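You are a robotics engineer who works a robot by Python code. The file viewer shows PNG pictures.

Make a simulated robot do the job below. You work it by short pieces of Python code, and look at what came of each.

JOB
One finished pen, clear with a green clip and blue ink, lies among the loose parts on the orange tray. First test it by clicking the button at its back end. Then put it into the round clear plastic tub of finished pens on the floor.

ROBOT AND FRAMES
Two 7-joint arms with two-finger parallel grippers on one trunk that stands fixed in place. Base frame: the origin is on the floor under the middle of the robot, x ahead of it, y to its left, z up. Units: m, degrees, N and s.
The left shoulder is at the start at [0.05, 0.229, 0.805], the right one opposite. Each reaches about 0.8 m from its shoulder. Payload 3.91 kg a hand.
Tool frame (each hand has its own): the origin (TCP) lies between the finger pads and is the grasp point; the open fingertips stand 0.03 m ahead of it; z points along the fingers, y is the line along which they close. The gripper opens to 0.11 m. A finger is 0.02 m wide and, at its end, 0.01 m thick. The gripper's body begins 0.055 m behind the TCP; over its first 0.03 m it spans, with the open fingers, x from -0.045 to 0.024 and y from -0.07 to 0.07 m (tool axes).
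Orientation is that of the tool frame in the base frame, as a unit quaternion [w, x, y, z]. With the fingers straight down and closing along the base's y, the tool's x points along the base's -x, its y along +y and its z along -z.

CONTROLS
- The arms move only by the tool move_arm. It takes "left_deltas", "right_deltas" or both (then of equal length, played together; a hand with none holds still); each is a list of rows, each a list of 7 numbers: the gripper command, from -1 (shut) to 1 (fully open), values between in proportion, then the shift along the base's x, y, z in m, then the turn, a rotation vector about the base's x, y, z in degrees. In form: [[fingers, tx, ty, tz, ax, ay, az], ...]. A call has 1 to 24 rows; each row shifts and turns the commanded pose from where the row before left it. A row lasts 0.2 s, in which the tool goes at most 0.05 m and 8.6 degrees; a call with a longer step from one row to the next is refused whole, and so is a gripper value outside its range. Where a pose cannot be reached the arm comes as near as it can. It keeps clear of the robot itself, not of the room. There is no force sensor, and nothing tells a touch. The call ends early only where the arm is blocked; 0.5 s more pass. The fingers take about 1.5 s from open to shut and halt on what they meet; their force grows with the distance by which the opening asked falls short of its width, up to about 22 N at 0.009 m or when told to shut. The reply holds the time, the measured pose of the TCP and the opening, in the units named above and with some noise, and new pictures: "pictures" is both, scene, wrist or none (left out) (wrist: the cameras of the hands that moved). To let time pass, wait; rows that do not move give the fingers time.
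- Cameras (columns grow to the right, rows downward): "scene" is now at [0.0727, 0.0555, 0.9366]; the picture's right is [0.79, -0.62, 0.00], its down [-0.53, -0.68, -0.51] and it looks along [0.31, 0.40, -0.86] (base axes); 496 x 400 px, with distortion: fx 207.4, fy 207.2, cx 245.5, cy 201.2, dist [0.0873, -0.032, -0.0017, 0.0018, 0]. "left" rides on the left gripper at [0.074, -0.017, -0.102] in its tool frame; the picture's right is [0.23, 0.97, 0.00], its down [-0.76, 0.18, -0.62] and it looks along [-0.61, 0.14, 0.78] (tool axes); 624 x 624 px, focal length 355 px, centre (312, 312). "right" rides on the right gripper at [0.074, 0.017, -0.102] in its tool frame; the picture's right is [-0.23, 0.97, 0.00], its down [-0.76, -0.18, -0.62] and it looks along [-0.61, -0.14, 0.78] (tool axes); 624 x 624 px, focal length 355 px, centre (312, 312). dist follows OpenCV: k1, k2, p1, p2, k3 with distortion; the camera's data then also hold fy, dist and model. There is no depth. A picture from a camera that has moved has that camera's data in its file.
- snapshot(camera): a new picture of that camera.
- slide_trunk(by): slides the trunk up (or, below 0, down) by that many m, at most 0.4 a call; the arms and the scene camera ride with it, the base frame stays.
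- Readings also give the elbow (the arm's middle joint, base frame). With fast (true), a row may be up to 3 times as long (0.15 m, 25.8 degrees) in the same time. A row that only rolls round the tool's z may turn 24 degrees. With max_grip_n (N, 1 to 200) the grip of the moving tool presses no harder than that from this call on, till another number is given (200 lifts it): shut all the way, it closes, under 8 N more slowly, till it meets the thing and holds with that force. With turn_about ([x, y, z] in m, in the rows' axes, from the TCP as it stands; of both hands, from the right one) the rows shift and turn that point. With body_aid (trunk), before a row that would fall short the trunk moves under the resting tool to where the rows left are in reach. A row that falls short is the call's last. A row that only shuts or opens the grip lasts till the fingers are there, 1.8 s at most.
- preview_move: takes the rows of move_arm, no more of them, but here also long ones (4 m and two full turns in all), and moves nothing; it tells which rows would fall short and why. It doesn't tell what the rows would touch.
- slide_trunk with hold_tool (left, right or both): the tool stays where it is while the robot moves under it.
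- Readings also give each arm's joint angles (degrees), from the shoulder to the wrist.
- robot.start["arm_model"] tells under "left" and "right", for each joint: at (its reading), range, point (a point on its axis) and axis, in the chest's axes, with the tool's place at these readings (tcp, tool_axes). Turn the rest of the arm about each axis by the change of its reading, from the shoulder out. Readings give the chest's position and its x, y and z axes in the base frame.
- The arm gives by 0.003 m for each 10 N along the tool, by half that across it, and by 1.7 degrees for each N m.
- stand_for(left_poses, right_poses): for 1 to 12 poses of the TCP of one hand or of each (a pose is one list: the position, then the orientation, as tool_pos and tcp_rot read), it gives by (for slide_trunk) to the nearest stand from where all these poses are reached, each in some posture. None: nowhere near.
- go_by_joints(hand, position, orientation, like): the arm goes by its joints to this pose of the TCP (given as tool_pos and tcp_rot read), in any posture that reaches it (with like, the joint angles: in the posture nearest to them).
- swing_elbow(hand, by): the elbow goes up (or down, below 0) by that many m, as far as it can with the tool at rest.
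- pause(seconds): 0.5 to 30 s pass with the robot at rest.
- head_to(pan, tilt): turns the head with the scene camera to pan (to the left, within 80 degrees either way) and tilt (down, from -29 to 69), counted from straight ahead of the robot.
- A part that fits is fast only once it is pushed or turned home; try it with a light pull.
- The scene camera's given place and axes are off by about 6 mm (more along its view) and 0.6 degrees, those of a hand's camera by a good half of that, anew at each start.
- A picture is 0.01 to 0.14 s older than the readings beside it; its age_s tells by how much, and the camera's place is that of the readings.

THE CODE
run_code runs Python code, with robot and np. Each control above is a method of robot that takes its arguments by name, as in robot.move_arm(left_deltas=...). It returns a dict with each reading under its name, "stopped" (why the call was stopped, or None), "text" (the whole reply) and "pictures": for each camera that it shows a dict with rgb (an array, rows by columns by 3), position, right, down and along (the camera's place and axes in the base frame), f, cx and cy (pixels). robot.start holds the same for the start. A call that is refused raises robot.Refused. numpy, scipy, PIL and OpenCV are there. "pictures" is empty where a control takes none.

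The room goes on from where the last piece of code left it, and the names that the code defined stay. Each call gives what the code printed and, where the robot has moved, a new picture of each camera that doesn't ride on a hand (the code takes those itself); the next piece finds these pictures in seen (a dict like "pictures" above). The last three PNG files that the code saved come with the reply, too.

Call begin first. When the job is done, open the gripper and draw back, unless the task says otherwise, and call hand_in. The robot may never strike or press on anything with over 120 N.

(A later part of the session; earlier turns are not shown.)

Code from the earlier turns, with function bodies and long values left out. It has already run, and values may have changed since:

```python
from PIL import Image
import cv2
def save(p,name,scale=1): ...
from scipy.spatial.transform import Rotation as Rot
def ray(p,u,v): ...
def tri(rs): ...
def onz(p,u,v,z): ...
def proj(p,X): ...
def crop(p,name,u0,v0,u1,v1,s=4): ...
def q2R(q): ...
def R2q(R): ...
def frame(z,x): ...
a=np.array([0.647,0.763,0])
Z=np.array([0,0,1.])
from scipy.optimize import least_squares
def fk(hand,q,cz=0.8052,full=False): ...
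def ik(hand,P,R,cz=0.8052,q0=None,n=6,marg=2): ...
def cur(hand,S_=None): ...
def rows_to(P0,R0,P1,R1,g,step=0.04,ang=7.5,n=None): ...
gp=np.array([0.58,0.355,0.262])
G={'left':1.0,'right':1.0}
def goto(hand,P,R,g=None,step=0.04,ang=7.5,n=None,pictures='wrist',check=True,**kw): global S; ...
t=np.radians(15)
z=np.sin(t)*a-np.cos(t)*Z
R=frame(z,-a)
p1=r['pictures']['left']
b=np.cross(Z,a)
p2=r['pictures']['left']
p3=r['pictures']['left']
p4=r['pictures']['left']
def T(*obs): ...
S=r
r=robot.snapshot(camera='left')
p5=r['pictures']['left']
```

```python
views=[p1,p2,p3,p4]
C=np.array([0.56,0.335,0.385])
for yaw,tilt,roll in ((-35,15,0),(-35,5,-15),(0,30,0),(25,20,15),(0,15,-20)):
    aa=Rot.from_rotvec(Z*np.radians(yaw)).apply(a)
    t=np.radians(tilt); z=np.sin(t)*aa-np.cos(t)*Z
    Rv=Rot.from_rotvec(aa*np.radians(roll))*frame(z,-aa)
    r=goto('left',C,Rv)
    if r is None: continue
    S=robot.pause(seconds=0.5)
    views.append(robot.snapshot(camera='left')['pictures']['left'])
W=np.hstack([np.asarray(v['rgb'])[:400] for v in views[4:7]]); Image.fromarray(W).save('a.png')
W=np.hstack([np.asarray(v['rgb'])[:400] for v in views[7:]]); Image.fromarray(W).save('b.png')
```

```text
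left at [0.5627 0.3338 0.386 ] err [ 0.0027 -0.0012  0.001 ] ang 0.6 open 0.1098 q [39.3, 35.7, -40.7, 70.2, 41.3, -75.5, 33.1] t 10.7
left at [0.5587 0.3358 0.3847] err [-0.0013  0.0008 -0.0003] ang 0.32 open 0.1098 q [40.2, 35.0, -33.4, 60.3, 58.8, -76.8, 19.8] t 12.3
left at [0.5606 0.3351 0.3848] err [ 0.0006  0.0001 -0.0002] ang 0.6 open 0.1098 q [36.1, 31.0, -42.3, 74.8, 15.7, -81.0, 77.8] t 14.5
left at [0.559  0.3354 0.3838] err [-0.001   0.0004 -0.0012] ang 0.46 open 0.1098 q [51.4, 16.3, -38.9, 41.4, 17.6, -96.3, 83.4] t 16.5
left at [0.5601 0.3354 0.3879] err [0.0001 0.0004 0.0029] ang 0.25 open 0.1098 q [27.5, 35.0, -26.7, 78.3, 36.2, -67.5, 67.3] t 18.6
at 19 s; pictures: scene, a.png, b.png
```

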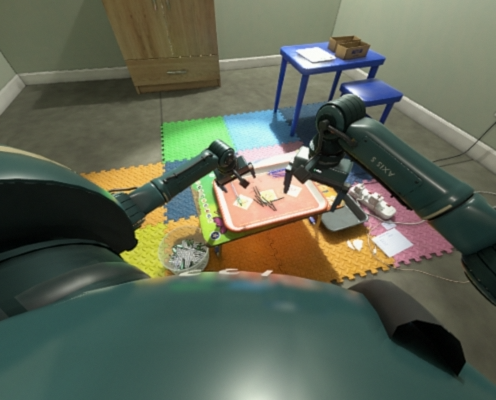

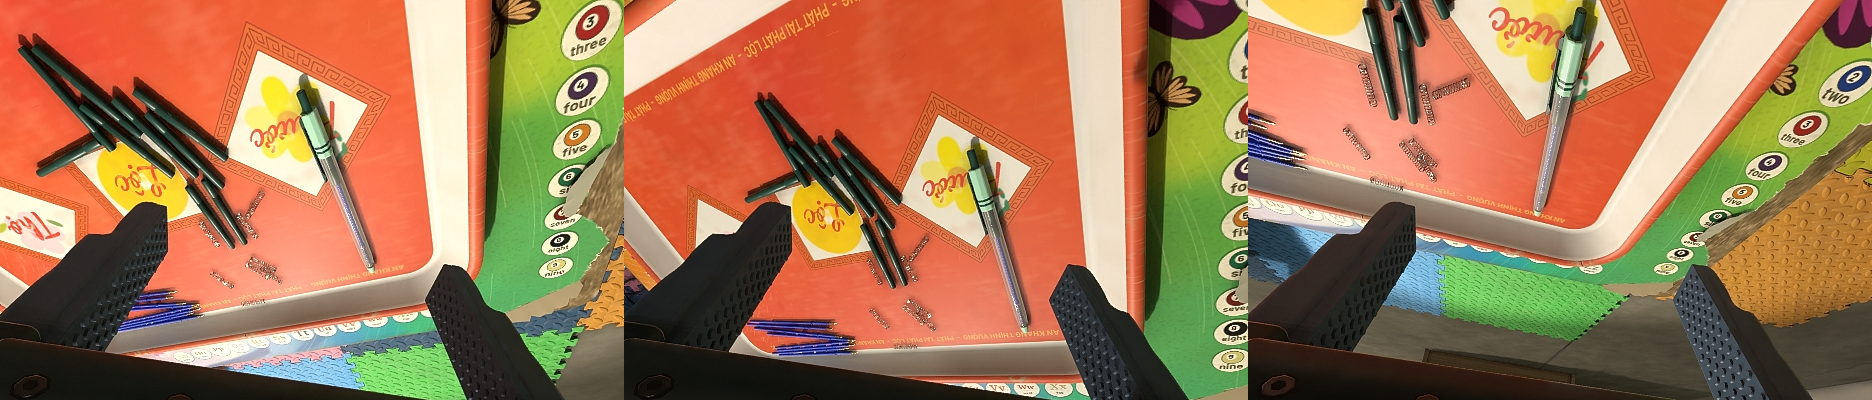

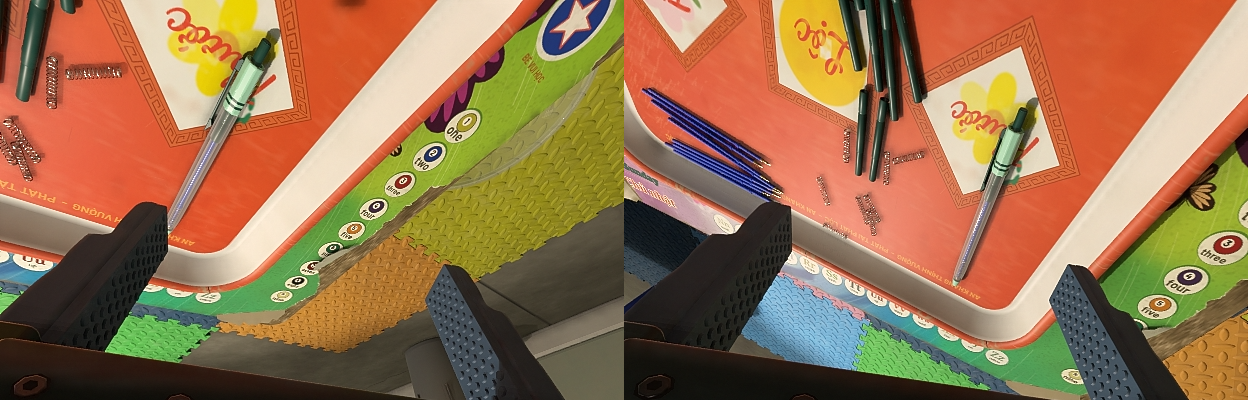

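```python
sift=cv2.SIFT_create(3000,contrastThreshold=0.02)
mask=np.zeros((624,624),np.uint8); mask[:330]=255
cv2.fillPoly(mask,[np.array([[0,300],[80,225],[140,195],[175,200],[175,270],[110,360],[0,360]])],0)
cv2.fillPoly(mask,[np.array([[418,295],[442,255],[475,262],[560,380],[450,380]])],0)
def feats(v,m=mask):
    g=cv2.cvtColor(np.asarray(v['rgb']).astype(np.uint8),cv2.COLOR_RGB2GRAY); return sift.detectAndCompute(g,m)
def corr(p,x):
    Rm=np.c_[p['right'],p['down'],p['along']]
    U,_,Vt=np.linalg.svd(Rm);Rm=U@Vt
    q=dict(p); q['position']=p['position']+Rm@x[:3]
    R2=Rm@Rot.from_rotvec(x[3:6]).as_matrix(); q['right'],q['down'],q['along']=R2.T
    if len(x)>6: q['cx']=p['cx']+x[6]; q['cy']=p['cy']+x[6]
    return q
def rays(p,uv):
    x=(uv[:,0]-p['cx'])/p['f'];y=(uv[:,1]-p['cy'])/p['f']
    d=p['along'][None]+x[:,None]*p['right']+y[:,None]*p['down'];return d/np.linalg.norm(d,axis=1)[:,None]
def matches(views,F):
    M=[];bf=cv2.BFMatcher()
    for i in range(len(views)):
        for j in range(i+1,len(views)):
            if F[i][1] is None or F[j][1] is None: continue
            ms=[m for m,n in bf.knnMatch(F[i][1],F[j][1],k=2) if m.distance<0.75*n.distance]
            if len(ms)<8: continue
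            u1=np.array([F[i][0][m.queryIdx].pt for m in ms])+0.25;u2=np.array([F[j][0][m.trainIdx].pt for m in ms])+0.25
            d1=rays(views[i],u1);d2=rays(views[j],u2)
            X1=views[i]['position']+d1*((0.2515-views[i]['position'][2])/d1[:,2])[:,None]
            X2=views[j]['position']+d2*((0.2515-views[j]['position'][2])/d2[:,2])[:,None]
            ok=np.linalg.norm(X1-X2,axis=1)<0.012
            if ok.sum()>=8: M.append((i,j,u1[ok],u2[ok],X1[ok]))
    return M
F=[feats(v) for v in views]; M=matches(views,F)
print([(m[0],m[1],len(m[2])) for m in M])
def res(x,views=views,M=M):
    V=[corr(v,x) for v in views];out=[]
    for i,j,u1,u2,_ in M:
        d1=rays(V[i],u1);d2=rays(V[j],u2);bl=V[j]['position']-V[i]['position']
        n=np.cross(bl,d1);n/=np.linalg.norm(n,axis=1)[:,None]
        out.append((n*d2).sum(1)*355)
    return np.r_[np.concatenate(out),x[:3]/0.003*0.5,x[3:6]/0.006*0.5]
o=least_squares(res,np.zeros(6),loss='soft_l1',f_scale=0.5,x_scale=0.003)
print(np.median(np.abs(res(np.zeros(6)))),np.median(np.abs(o.fun)),o.x[:3],np.degrees(o.x[3:]))
XL=o.x
V=[corr(v,XL) for v in views]
pts=[]
for i,j,u1,u2,X in M:
    if np.linalg.norm(V[i]['position']-V[j]['position'])<0.05: continue
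    for k in range(len(u1)):
        P_,e=tri([ray(V[i],*u1[k]),ray(V[j],*u2[k])])
        if e[0]<0.0005: pts.append(P_)
pts=np.array(pts); sel=(np.linalg.norm(pts[:,:2]-[0.578,0.32],axis=1)<0.05)
print(len(pts),sel.sum(),np.percentile(pts[sel,2],[10,25,50,75,90]))
def T(*obs,X=None): return tri([ray(corr(p,XL),(u+0.5)/1.5,(v+0.5)/1.5) for p,u,v in obs])
print('btn',T((p1,461,180),(p2,336,119),(p3,602,195),(p4,471,128)))
print('tip',T((p1,418,407),(p2,330,429),(p3,494,458),(p4,408,447)))
print('band',T((p1,448,252),(p2,334,226),(p3,565,285),(p4,449,241)))
print('c top',T((p1,442,108),(p2,293,4),(p3,591,100),(p4,440,5)))
print('c right',T((p1,516,236),(p2,427,206),(p3,655,264),(p4,551,217)))
print('c bot',T((p1,407,294),(p2,292,283),(p3,500,330),(p4,389,298)))
```

```text
[(0, 1, 147), (0, 2, 138), (0, 3, 121), (0, 4, 108), (0, 5, 77), (0, 6, 103), (0, 7, 82), (0, 8, 159), (1, 2, 43), (1, 3, 159), (1, 4, 106), (1, 5, 66), (1, 6, 140), (1, 7, 86), (1, 8, 137), (2, 3, 117), (2, 4, 84), (2, 5, 63), (2, 6, 97), (2, 7, 82), (2, 8, 106), (3, 4, 98), (3, 5, 68), (3, 6, 218), (3, 7, 98), (3, 8, 139), (4, 5, 151), (4, 6, 83), (4, 7, 42), (4, 8, 156), (5, 6, 52), (5, 7, 20), (5, 8, 104), (6, 7, 118), (6, 8, 137), (7, 8, 50)]
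1.5818020362062215 0.7955278691173531 [ 0.0021 -0.001   0.0055] [-0.2309 -0.2091  0.4184]
1440 668 [0.2475 0.2491 0.2507 0.2525 0.256 ]
btn (array([0.5549, 0.3196, 0.2528]), [0.0001, 0.0003, 0.0004, 0.0006])
tip (array([0.6492, 0.4319, 0.2562]), [0.0005, 0.0002, 0.0008, 0.001])
band (array([0.5774, 0.3465, 0.2534]), [0.0004, 0.0004, 0.0002, 0.0006])
c top (array([0.5498, 0.293 , 0.2476]), [0.0003, 0.0006, 0.0002, 0.0008])
c right (array([0.5451, 0.357 , 0.2475]), [0.0001, 0.0002, 0.0006, 0.0004])
c bot (array([0.6116, 0.3598, 0.248 ]), [0.001, 0.0002, 0.0007, 0.0009])
at 19 s; pictures: none, as the robot has not moved
```

```python
a=np.array([0.6485-0.5548,0.4296-0.3171,0]);a/=np.linalg.norm(a);b=np.cross(Z,a);print(a,np.degrees(np.arctan2(a[1],a[0])))
t=np.radians(15); zg=np.sin(t)*a-np.cos(t)*Z; Rg=frame(zg,-a)
BT=np.array([0.5548,0.3171,0.255])
gp=BT+0.072*a
r=goto('left',gp-0.027*zg+np.array([0,0,0.055]),Rg)
FP=[]
for g in (1,0.3,-0.4,-1):
    robot.move_arm(left_deltas=[[g,0,0,0,0,0,0]],pictures='none'); S=robot.pause(seconds=0.5)
    p=robot.snapshot(camera='left')['pictures']['left']; FP.append((S['left_opening'],p,cur('left'))); print(S['left_opening'])
G['left']=-1
crop(FP[0][1],'a.png',120,180,500,330,4)
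crop(FP[2][1],'b.png',200,180,400,330,6)
crop(FP[3][1],'c.png',200,180,400,330,6)
```

```text
[0.64   0.7684 0.    ] 50.20946059418829
left at [0.5962 0.3693 0.3336] err [-0.0002  0.0022 -0.0025] ang 0.4 open 0.1098 q [47.6, 21.6, -36.3, 37.3, 28.4, -68.4, 56.4] t 20.2
0.1098
0.0721
0.0331
0.0001
at 25 s; pictures: scene, a.png, b.png, c.png
```

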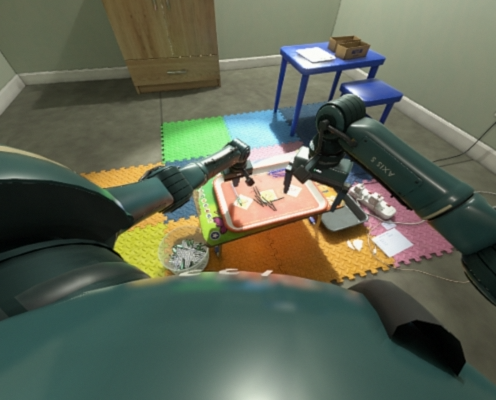

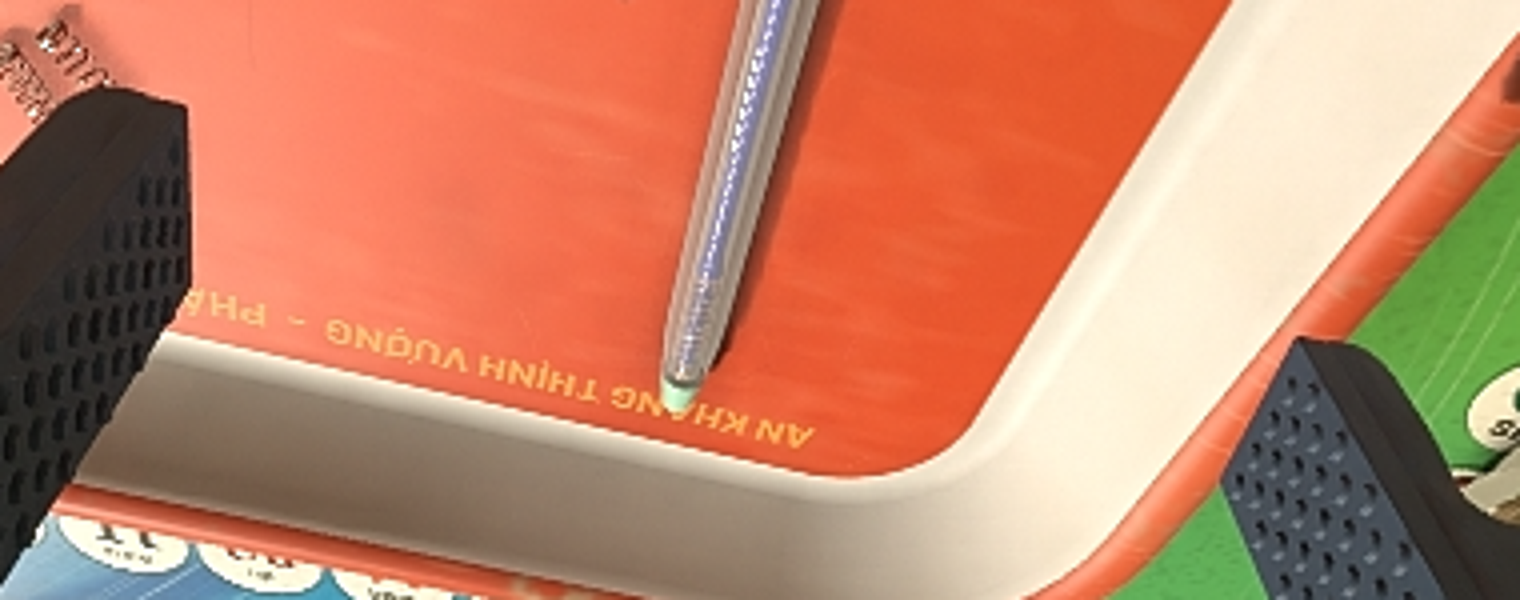

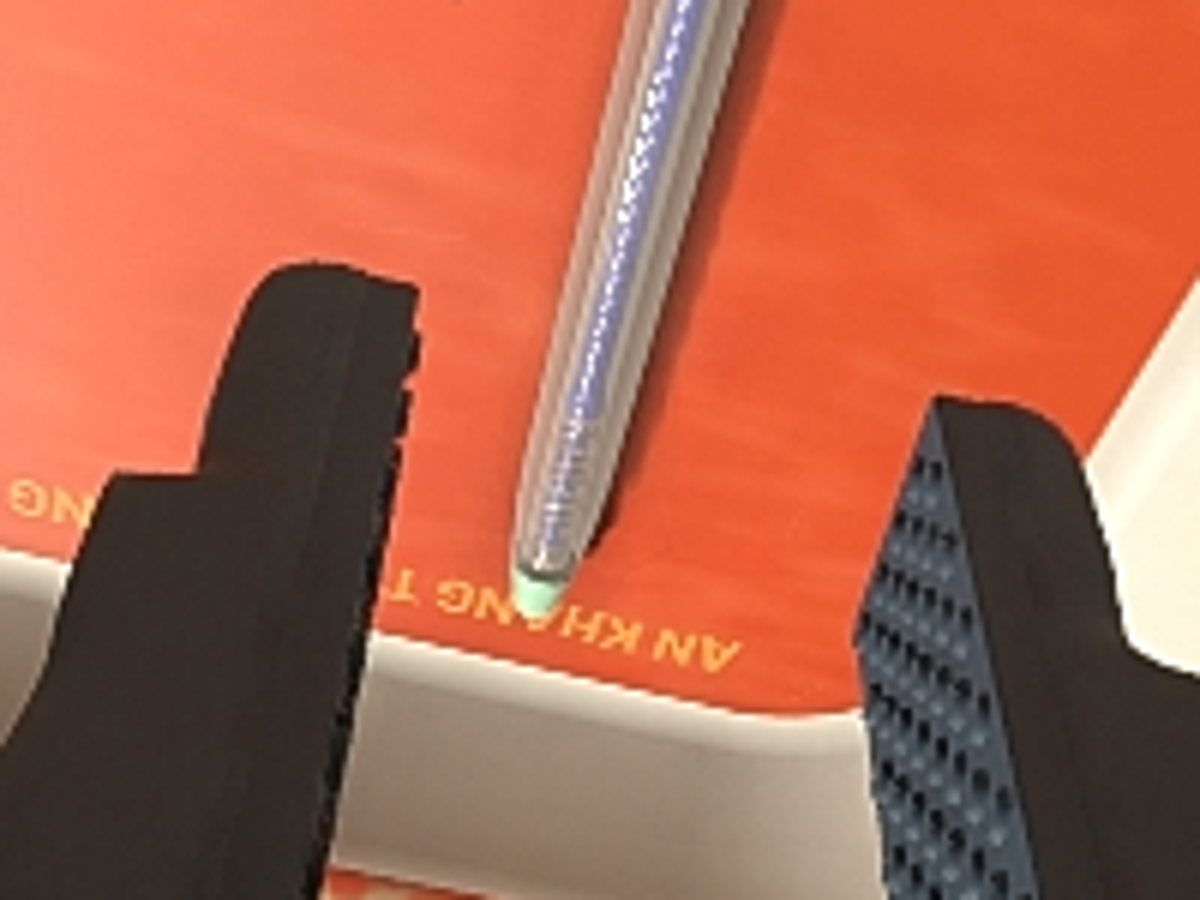

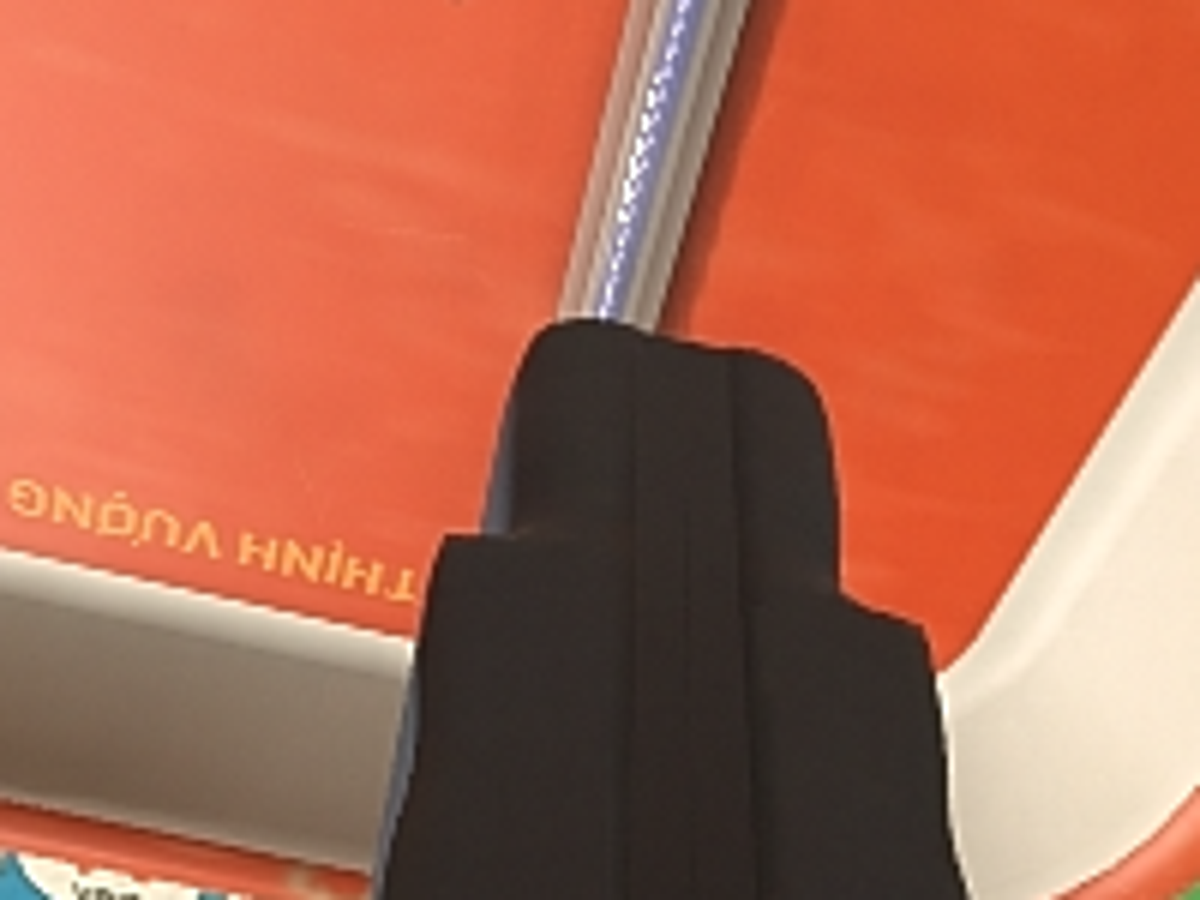

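```python
def toolray(p,pose,u,v):
    o,d=ray(p,u,v);P,R=pose;return R.inv().apply(o-P),R.inv().apply(d)
obsA=[(0,120+187/4,180+106/4,-1),(0,120+1299/4,180+336/4,1),(2,200+417/6,180+287/6,-1),(2,200+936/6,180+396/6,1),(3,200+686/6,180+343/6,0)]
obsB=[(0,120+191/4,180+287/4,-1),(0,120+1219/4,180+482/4,1),(2,200+853/6,180+645/6,1)]
for X in (np.zeros(6),XL):
  for obs in (obsA,obsB):
    rs=[]
    for k,u,v,s in obs:
        op,p,pose=FP[k];o,d=toolray(corr(p,X),pose,u,v);rs.append((o-np.array([0,s*op/2,0]),d))
    print(tri(rs))
```

```text
(array([ 0.0121, -0.0029,  0.023 ]), [0.0004, 0.0004, 0.0006, 0.0004, 0.0002])
(array([-0.0074, -0.0027,  0.0232]), [0.0001, 0.0007, 0.0007])
(array([ 0.0095, -0.0004,  0.0277]), [0.0002, 0.0003, 0.0006, 0.0004, 0.0003])
(array([-0.0101, -0.0004,  0.0278]), [0.0005, 0.0004, 0.0008])
at 25 s; pictures: none, as the robot has not moved
```

```python
BT=np.array([0.5549,0.3196,0.2532]);TP=np.array([0.6492,0.4319,0.2532])
a=(TP-BT)/np.linalg.norm(TP-BT);b=np.cross(Z,a)
pc=corr(p4,XL)
for nm,(u,v) in dict(clip_end=(250+122/4,60+528/4),collar=(250+235/4,60+215/4),btn=(250+253/4,60+103/4),green_end=(250+195/4,60+440/4)).items():
    X=onz(corr(p5,XL),u,v,0.2532);print(nm,(X-BT)@a,(X-BT)@b)
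pp=corr(FP[2][1],XL)
for u,v in ((200+532/6,180+612/6),(200+690/6,180),(200+630/6,180),(200+750/6,180)):
    X=onz(pp,u,v,0.2532);print((X-BT)@a,(X-BT)@b)
r=robot.slide_trunk(by=-0.005);S=r;print(r['chest position'],r['trunk travel left (down, up)'],r['left_tool_pos'])
def grasp_pose(s,th,zlow):
    t=np.radians(th); z=np.sin(t)*a-np.cos(t)*Z; R=frame(z,-a)
    c=BT+s*a; c[2]=zlow   # lowest fingertip corner (camera side)
    return c-R.apply([0.01,0,0.028]),R
for s in (0.062,0.066):
  for th in (10,15,20,25):
    P,R=grasp_pose(s,th,0.2485)
    print(s,th,P,ik('left',P,R,S['chest position'][2],S['left_joint angles'],n=1),robot.preview_move(left_deltas=rows_to(*cur('left'),P,R,1))['text'][:120])
```

```text
clip_end 0.05630046256341998 -0.007034487075629834
collar 0.012268975613484072 -9.960669361088301e-05
btn 0.0005847291951656714 -0.0005055492935967419
green_end 0.040846594593728046 0.00040501135857937555
0.14896433296711398 -0.0006048125393185055
0.07108025451949004 -0.0004638337682455666
0.07231480009469553 -0.005228619443329636
0.06984999566323508 0.004284407117031219
[0.0001, -0.0001, 0.7817] [0.0, 0.503] [0.5973, 0.3698, 0.3273]
0.062 10 [0.598  0.3709 0.2778] (np.float64(0.012828715382252583), array([ 55.6459,  12.823 , -33.7737,   7.4874,  31.5536, -53.7988,
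        44.431 ])) left hand would fall short: row 2 (row 2: the arm is stretched; short by 0.017 m and 2.0 degrees; no clear posture reach
0.062 15 [0.5963 0.3689 0.2781] (np.float64(0.003006704724944202), array([ 55.0425,  11.7675, -35.8977,   7.4882,  28.0923, -50.5583,
        48.8564])) every row is in reach
0.062 20 [0.5947 0.3669 0.2782] (np.float64(5.056085171958209e-10), array([ 47.724 ,  15.6303, -37.1689,  23.7884,  21.6322, -54.5681,
        58.4806])) every row is in reach
0.062 25 [0.593  0.365  0.2781] (np.float64(9.601082396036223e-08), array([ 42.6202,  15.9762, -32.4134,  32.0788,  10.9234, -55.8626,
        63.6676])) every row is in reach
0.066 10 [0.6005 0.374  0.2778] (np.float64(0.015288751911329463), array([ 55.6125,  12.8843, -30.5158,   7.4903,  28.6282, -53.7745,
        43.9148])) left hand would fall short: row 2 (row 2: the arm is stretched; short by 0.019 m and 2.0 degrees; no clear posture reach
0.066 15 [0.5989 0.372  0.2781] (np.float64(0.0054277488979096525), array([ 55.1094,  11.9948, -35.4314,   7.4889,  27.869 , -50.4279,
        48.4925])) left hand would fall short: row 2 (row 2: the arm is stretched; short by 0.005 m and 0.0 degrees; no clear posture reach
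0.066 20 [0.5972 0.37   0.2782] (np.float64(3.9573648745455255e-08), array([ 49.4974,  14.8176, -38.2526,  19.8998,  23.0245, -52.738 ,
        57.3532])) every row is in reach
0.066 25 [0.5956 0.368  0.2781] (np.float64(1.1459219363292809e-08), array([ 44.6763,  16.8754, -38.7891,  29.7644,  16.1356, -54.3468,
        64.934 ])) every row is in reach
at 26 s; pictures: scene
```

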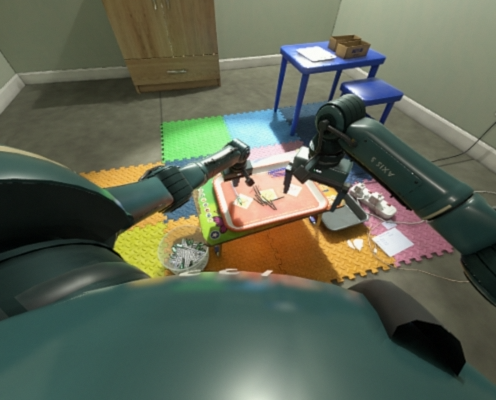

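```python
Pg,Rg=grasp_pose(0.064,22,0.2485); Pg=Pg-0.0003*b
robot.move_arm(left_deltas=[[-0.49,0,0,0,0,0,0]],pictures='none');G['left']=-0.49
S=robot.pause(seconds=0.5)
r=goto('left',Pg+[0,0,0.04],Rg,step=0.015,ang=3)
r=goto('left',Pg+[0,0,0.015],Rg,step=0.008,ang=3)
def look(h='left',wait=0.5):
    global S
    if wait: S=robot.pause(seconds=wait)
    p=robot.snapshot(camera=h)['pictures'][h]; p['pose']=cur(h); p['open']=S[h+'_opening']; return p
p6=look(); save(p6,'l.png',1.5)
def marks(p,X,pts,name,box,s):
    im=Image.fromarray(np.asarray(p['rgb']).astype(np.uint8)).crop(box);im=np.array(im.resize((im.width*s,im.height*s),Image.BICUBIC))
    for P_ in pts:
        uv=(proj(corr(p,X),P_)-box[:2])*s; cv2.drawMarker(im,(int(uv[0]),int(uv[1])),(0,255,255),cv2.MARKER_CROSS,12,1)
    Image.fromarray(im).save(name)
marks(p6,XL,[BT,BT+0.064*a,TP,[0.5498,0.293,0.2476],[0.5451,0.357,0.2475],[0.6116,0.3598,0.248]],'a.png',(180,0,480,340),3)
```

```text
left at [0.5972 0.3669 0.3171] err [ 0.0017 -0.0006 -0.0011] ang 0.18 open 0.0276 q [43.9, 22.4, -39.6, 43.0, 21.9, -65.1, 64.0] t 28.3
left at [0.5942 0.3658 0.2935] err [-0.0013 -0.0017  0.0003] ang 0.1 open 0.0276 q [44.5, 19.8, -39.8, 35.8, 21.3, -60.0, 63.2] t 29.2
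at 30 s; pictures: scene, l.png, a.png
```

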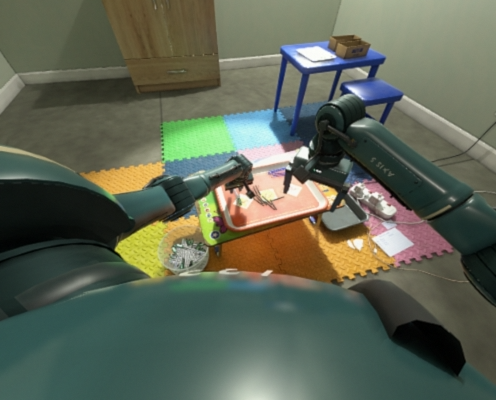

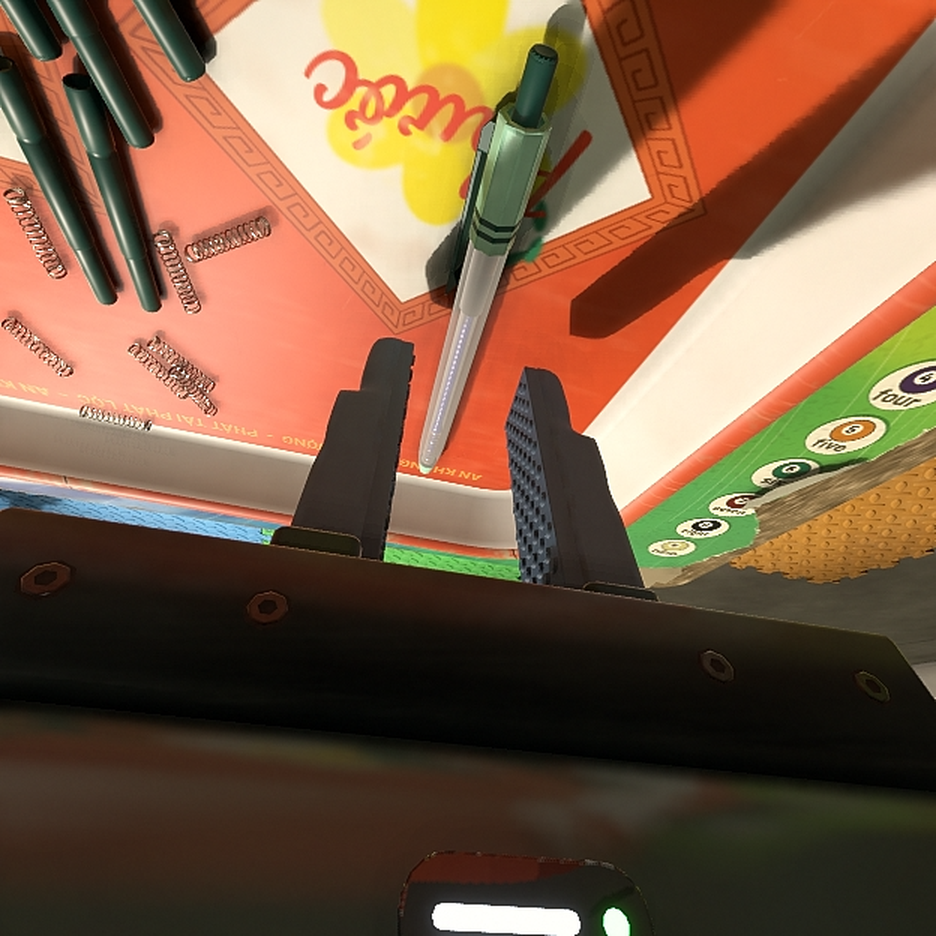

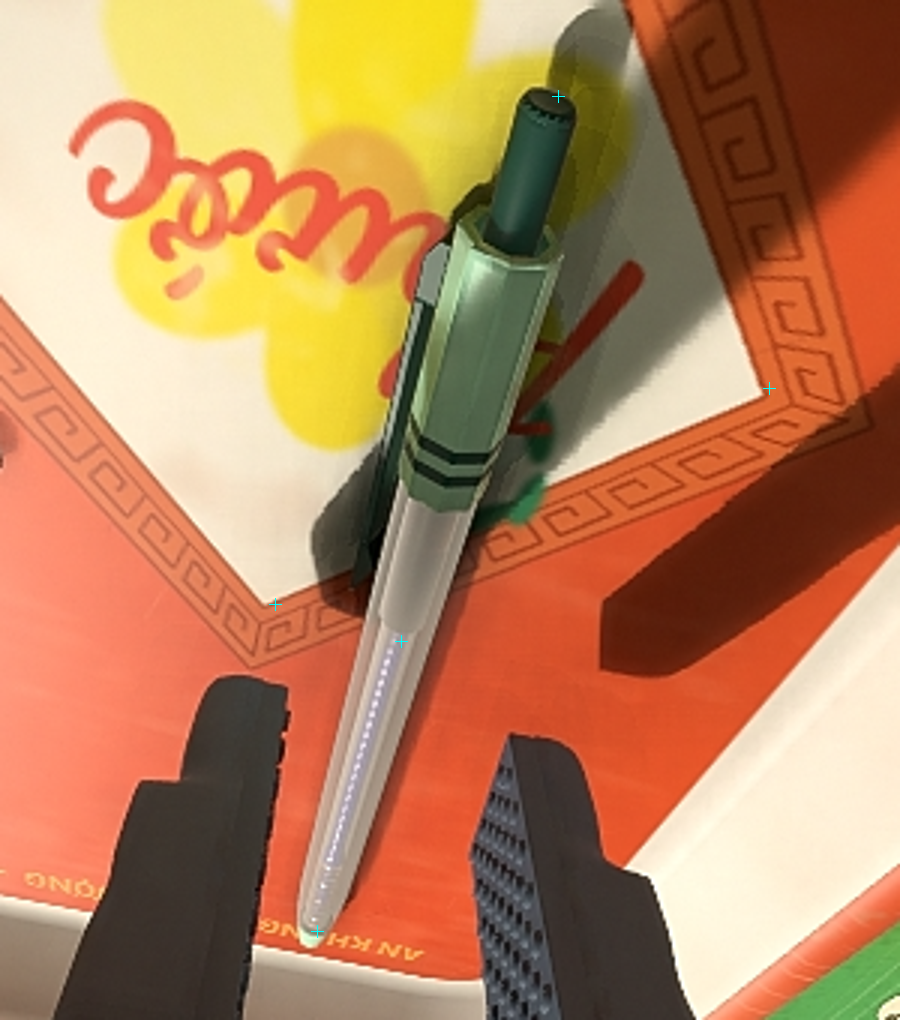

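```python
Pg=Pg-0.0005*b
r=goto('left',Pg+[0,0,0.006],Rg,step=0.004,ang=3)
p7=look(); print(p7['pose'][0])
crop(p6,'a.png',230,150,450,300,5)
crop(p7,'b.png',230,150,450,300,5)
```

```text
left at [0.5956 0.3677 0.2818] err [-0.0003  0.0005 -0.0024] ang 0.21 open 0.0276 q [46.1, 17.6, -39.8, 29.2, 21.2, -56.1, 61.8] t 30.8
[0.5959 0.3675 0.2821]
at 31 s; pictures: scene, a.png, b.png
```

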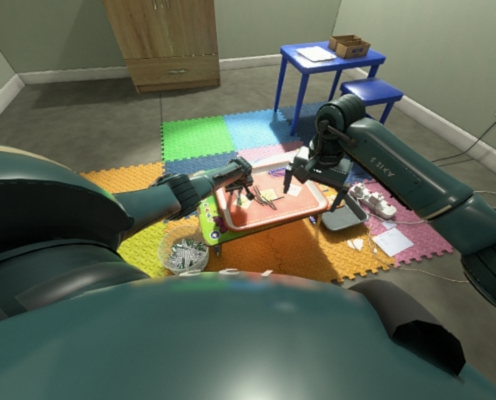

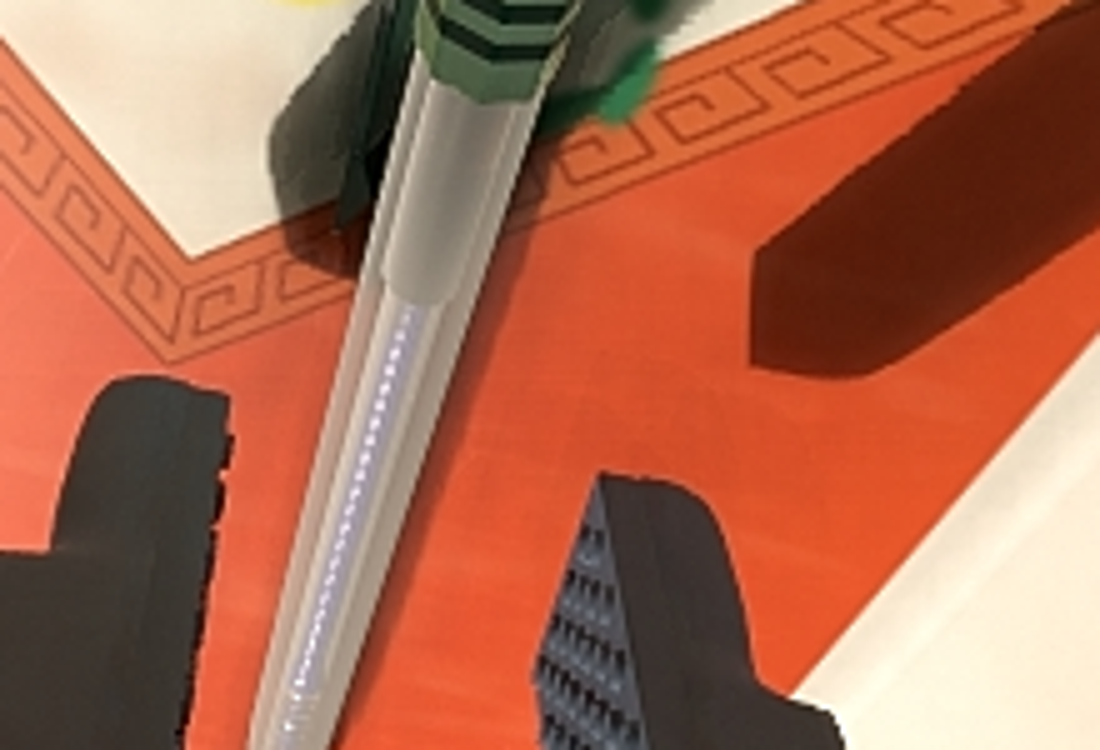

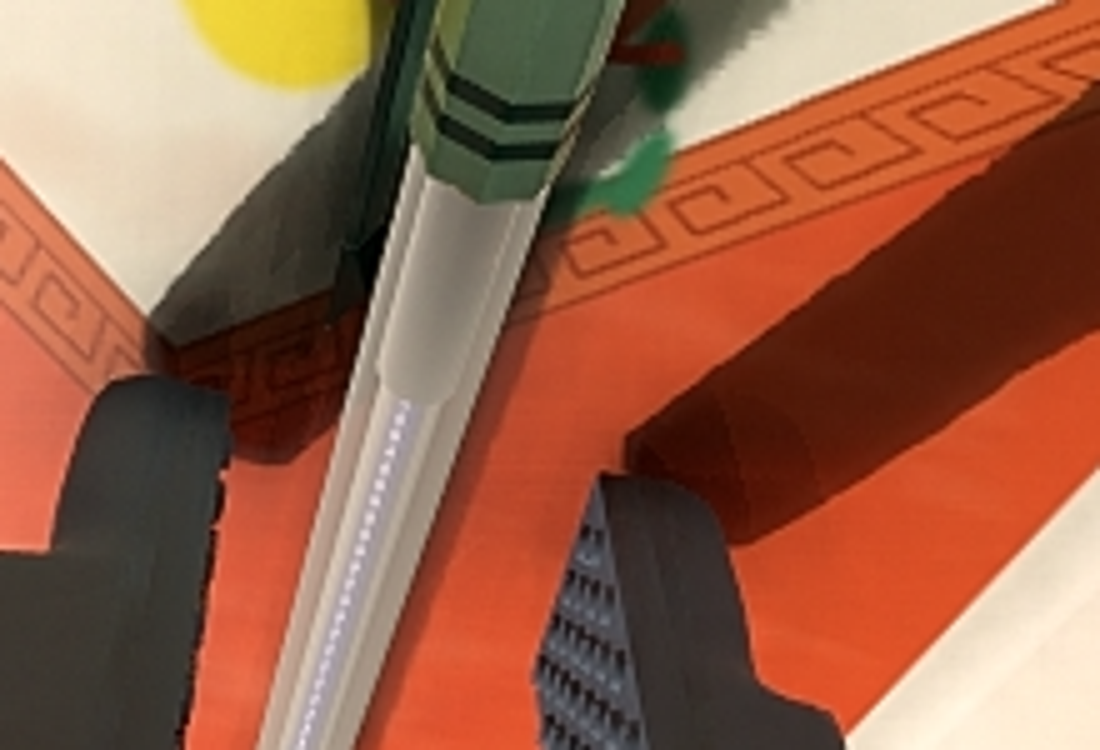

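```python
def nudge(hand,d,g=None,n=1,rv=(0,0,0),**kw):
    global S
    if g is None: g=G[hand]
    G[hand]=g
    r=robot.move_arm(**{hand+'_deltas':[[float(g)]+list(map(float,np.array(d)/n))+list(map(float,np.array(rv)/n))]*n},pictures='none',**kw);S=r
    if r['stopped']: print('STOPPED',r['stopped'])
    print(hand,S[hand+'_tool_pos'],S[hand+'_tcp_rot'],S[hand+'_opening'],S['time'])
    return r
pc=corr(p7,XL);P,R=p7['pose']
for u,v in ((397,435),(487,160),(310,745)):
    X=onz(pc,230+u/5,150+v/5,0.2553);print(R.inv().apply(X-P))
nudge('left',-0.0017*b+[0,0,-0.001],n=2)
p8=look(); print(p8['pose'][0])
crop(p8,'b.png',230,150,450,300,5)
```

```text
[0.0112 0.0005 0.0244]
[0.0356 0.0009 0.0145]
[-0.0314  0.0011  0.0416]
left [0.5983, 0.3673, 0.2831] [0.173, -0.414, 0.89, 0.082] 0.0276 32.0
[0.598  0.3671 0.2829]
at 33 s; pictures: scene, b.png
```

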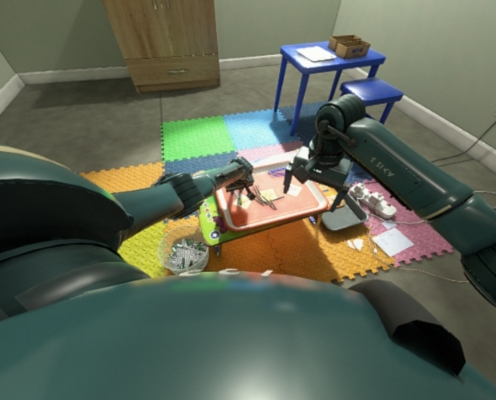

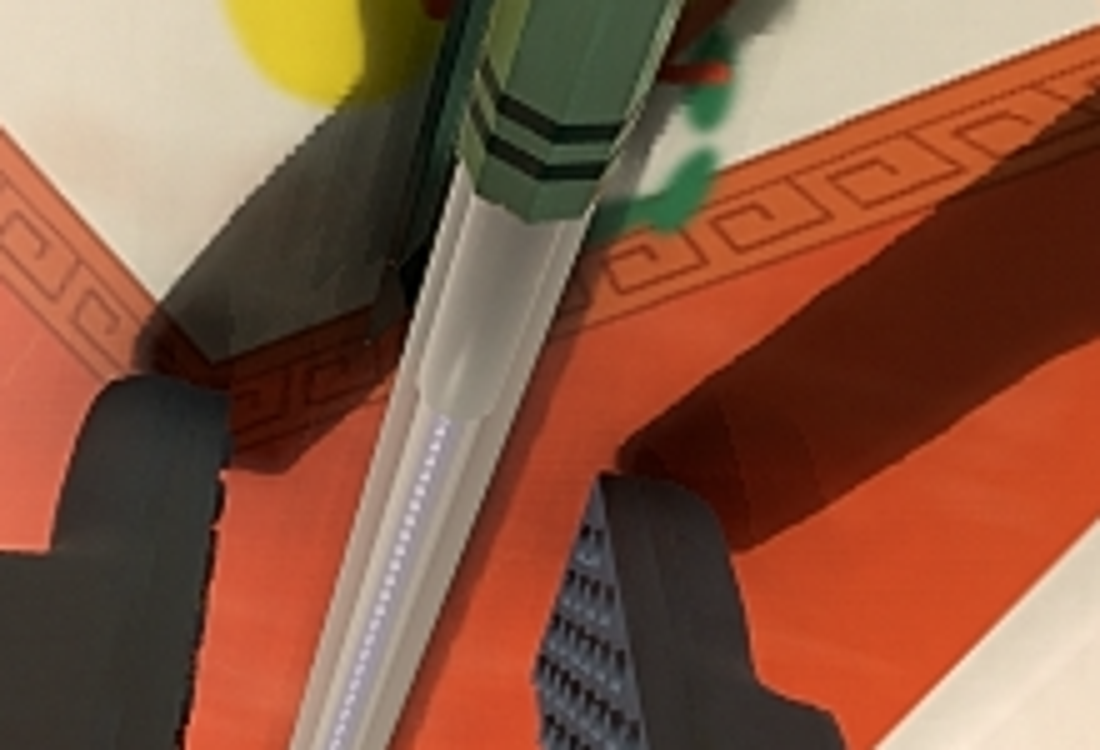

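```python
for p,pose in [(p6,p6['pose']),(p7,p7['pose']),(p8,p8['pose'])]+[(f[1],f[2]) for f in FP]:
    P,R=pose;print(P,R.inv().apply(p['position']-P),R.inv().apply(p['along']),R.inv().apply(p['right']),(proj(corr(p,XL),P+R.apply([0.0095,-0.0004,0.0277]))))
print(XL)
for p,uvs in ((p7,((397,435),(487,160),(310,745))),(p8,((444,435),(527,205),(340,745)))):
  pc=corr(p,XL);P,R=p['pose']
  for u,v in uvs:
    X=onz(pc,230+u/5,150+v/5,0.2553);print(R.inv().apply(X-P),X)
```

```text
[0.5947 0.3669 0.2955] [ 0.0733 -0.0162 -0.1017] [-0.6076  0.1393  0.782 ] [0.2243 0.9746 0.0007] [310.466  237.1768]
[0.5959 0.3675 0.2821] [ 0.0733 -0.0147 -0.1015] [-0.6074  0.1405  0.7818] [0.2256 0.9743 0.0002] [306.1504 236.5156]
[0.598  0.3671 0.2829] [ 0.0753 -0.0153 -0.1008] [-0.6071  0.1416  0.7819] [ 0.2258  0.9742 -0.001 ] [306.271  242.2497]
[0.5963 0.369  0.3336] [ 0.0729 -0.0175 -0.1018] [-0.6073  0.1404  0.782 ] [0.2263 0.9741 0.0009] [313.6659 236.6978]
[0.5963 0.3691 0.3336] [ 0.0729 -0.0176 -0.1018] [-0.6073  0.1404  0.782 ] [0.2264 0.974  0.0009] [313.7743 236.8799]
[0.5963 0.3691 0.3336] [ 0.073  -0.0176 -0.1017] [-0.6073  0.1404  0.782 ] [0.2263 0.9741 0.0008] [313.7572 237.0541]
[0.5963 0.3691 0.3336] [ 0.0729 -0.0176 -0.1018] [-0.6073  0.1404  0.782 ] [0.2263 0.9741 0.0008] [313.7708 236.8795]
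[ 0.0021 -0.001   0.0055 -0.004  -0.0036  0.0073]
[0.0112 0.0005 0.0244] [0.5947 0.3669 0.2553]
[0.0356 0.0009 0.0145] [0.5774 0.347  0.2553]
[-0.0314  0.0011  0.0416] [0.6238 0.4024 0.2553]
[0.0146 0.0033 0.0239] [0.5925 0.3658 0.2553]
[0.0353 0.0036 0.0155] [0.5778 0.3488 0.2553]
[-0.0278  0.0033  0.041 ] [0.6219 0.4007 0.2553]
at 33 s; pictures: none, as the robot has not moved
```

```python
nudge('left',0.0004*b+[0,0,-0.001],n=2)
p9=look(); print(p9['pose'][0],p9['position'])
crop(p9,'b.png',230,150,450,300,5)
```

```text
left [0.5957, 0.3677, 0.2809] [0.172, -0.414, 0.89, 0.082] 0.0276 33.1
[0.5959 0.3679 0.2809] [0.5399 0.2749 0.3466]
at 34 s; pictures: scene, b.png
```

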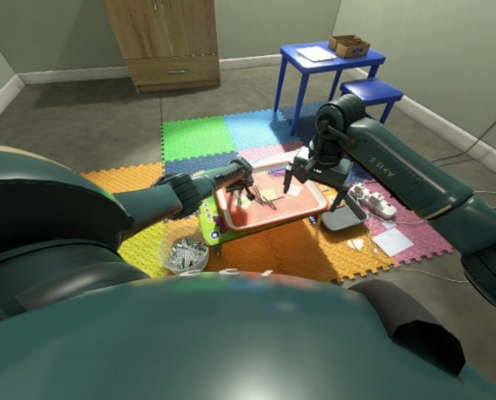

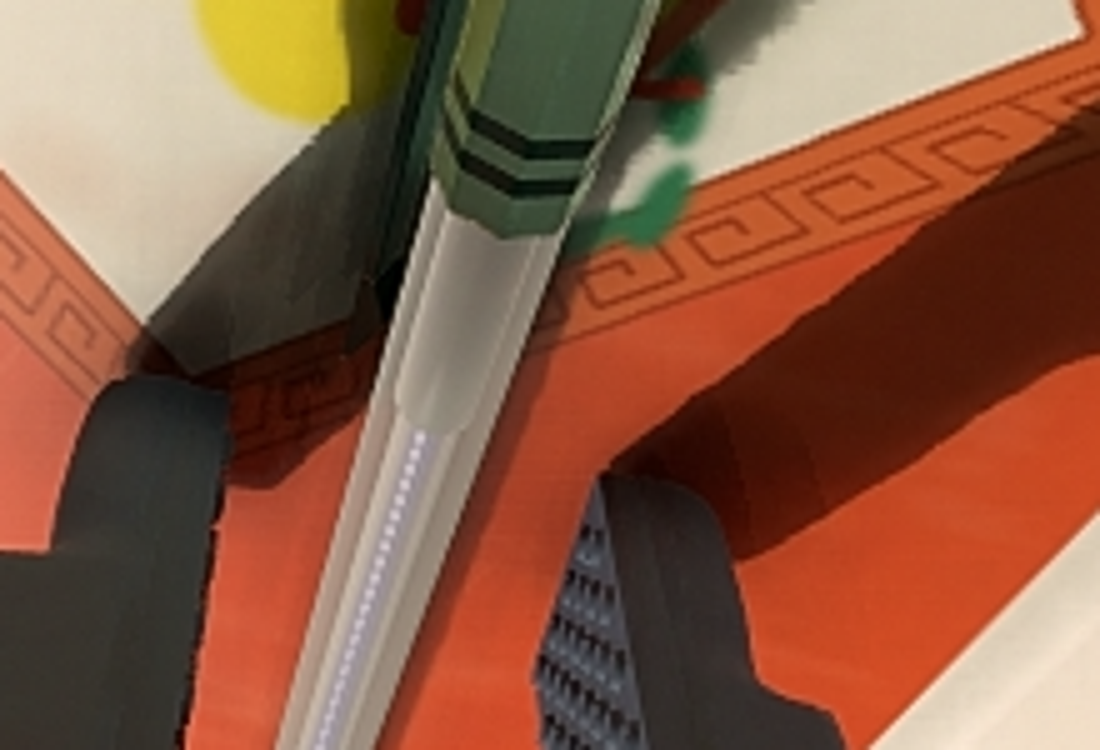

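```python
rows=[[g,0,0,0,0,0,0] for g in (-0.6,-0.7,-0.8,-0.9,-1,-1)]
r=robot.move_arm(left_deltas=rows,pictures='none');S=r;G['left']=-1
p10=look(); print(S['left_opening'],p10['pose'][0])
crop(p10,'b.png',200,0,450,350,3)
```

```text
0.0084 [0.5966 0.3661 0.2811]
at 36 s; pictures: scene, b.png
```

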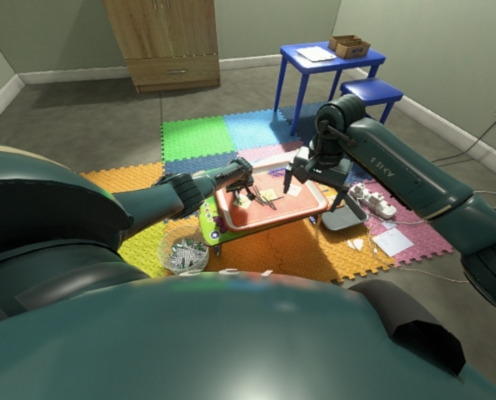

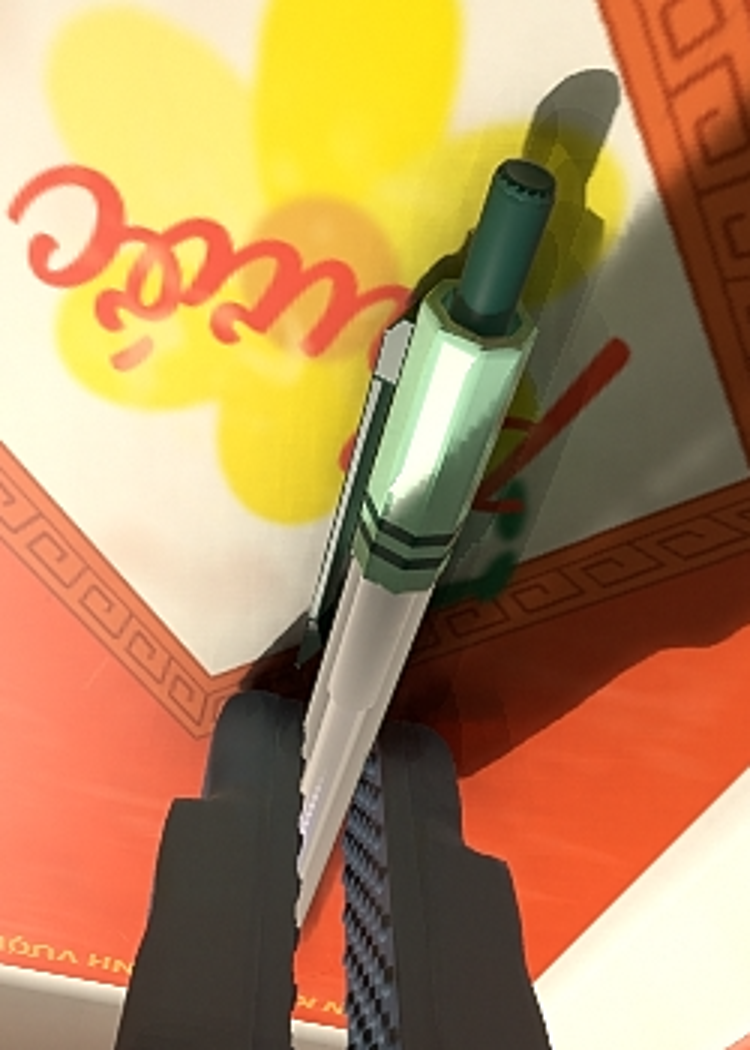

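```python
nudge('left',[0,0,0.02],n=4)
p11=look(); crop(p11,'a.png',200,0,450,350,3)
nudge('left',[-0.01,-0.01,0.08],n=5)
p12=look(); crop(p12,'b.png',200,0,450,350,3)
```

```text
left [0.5968, 0.3672, 0.3009] [0.172, -0.418, 0.888, 0.081] 0.0084 37.2
left [0.5859, 0.3549, 0.3803] [0.172, -0.418, 0.888, 0.081] 0.0084 39.2
at 40 s; pictures: scene, a.png, b.png
```

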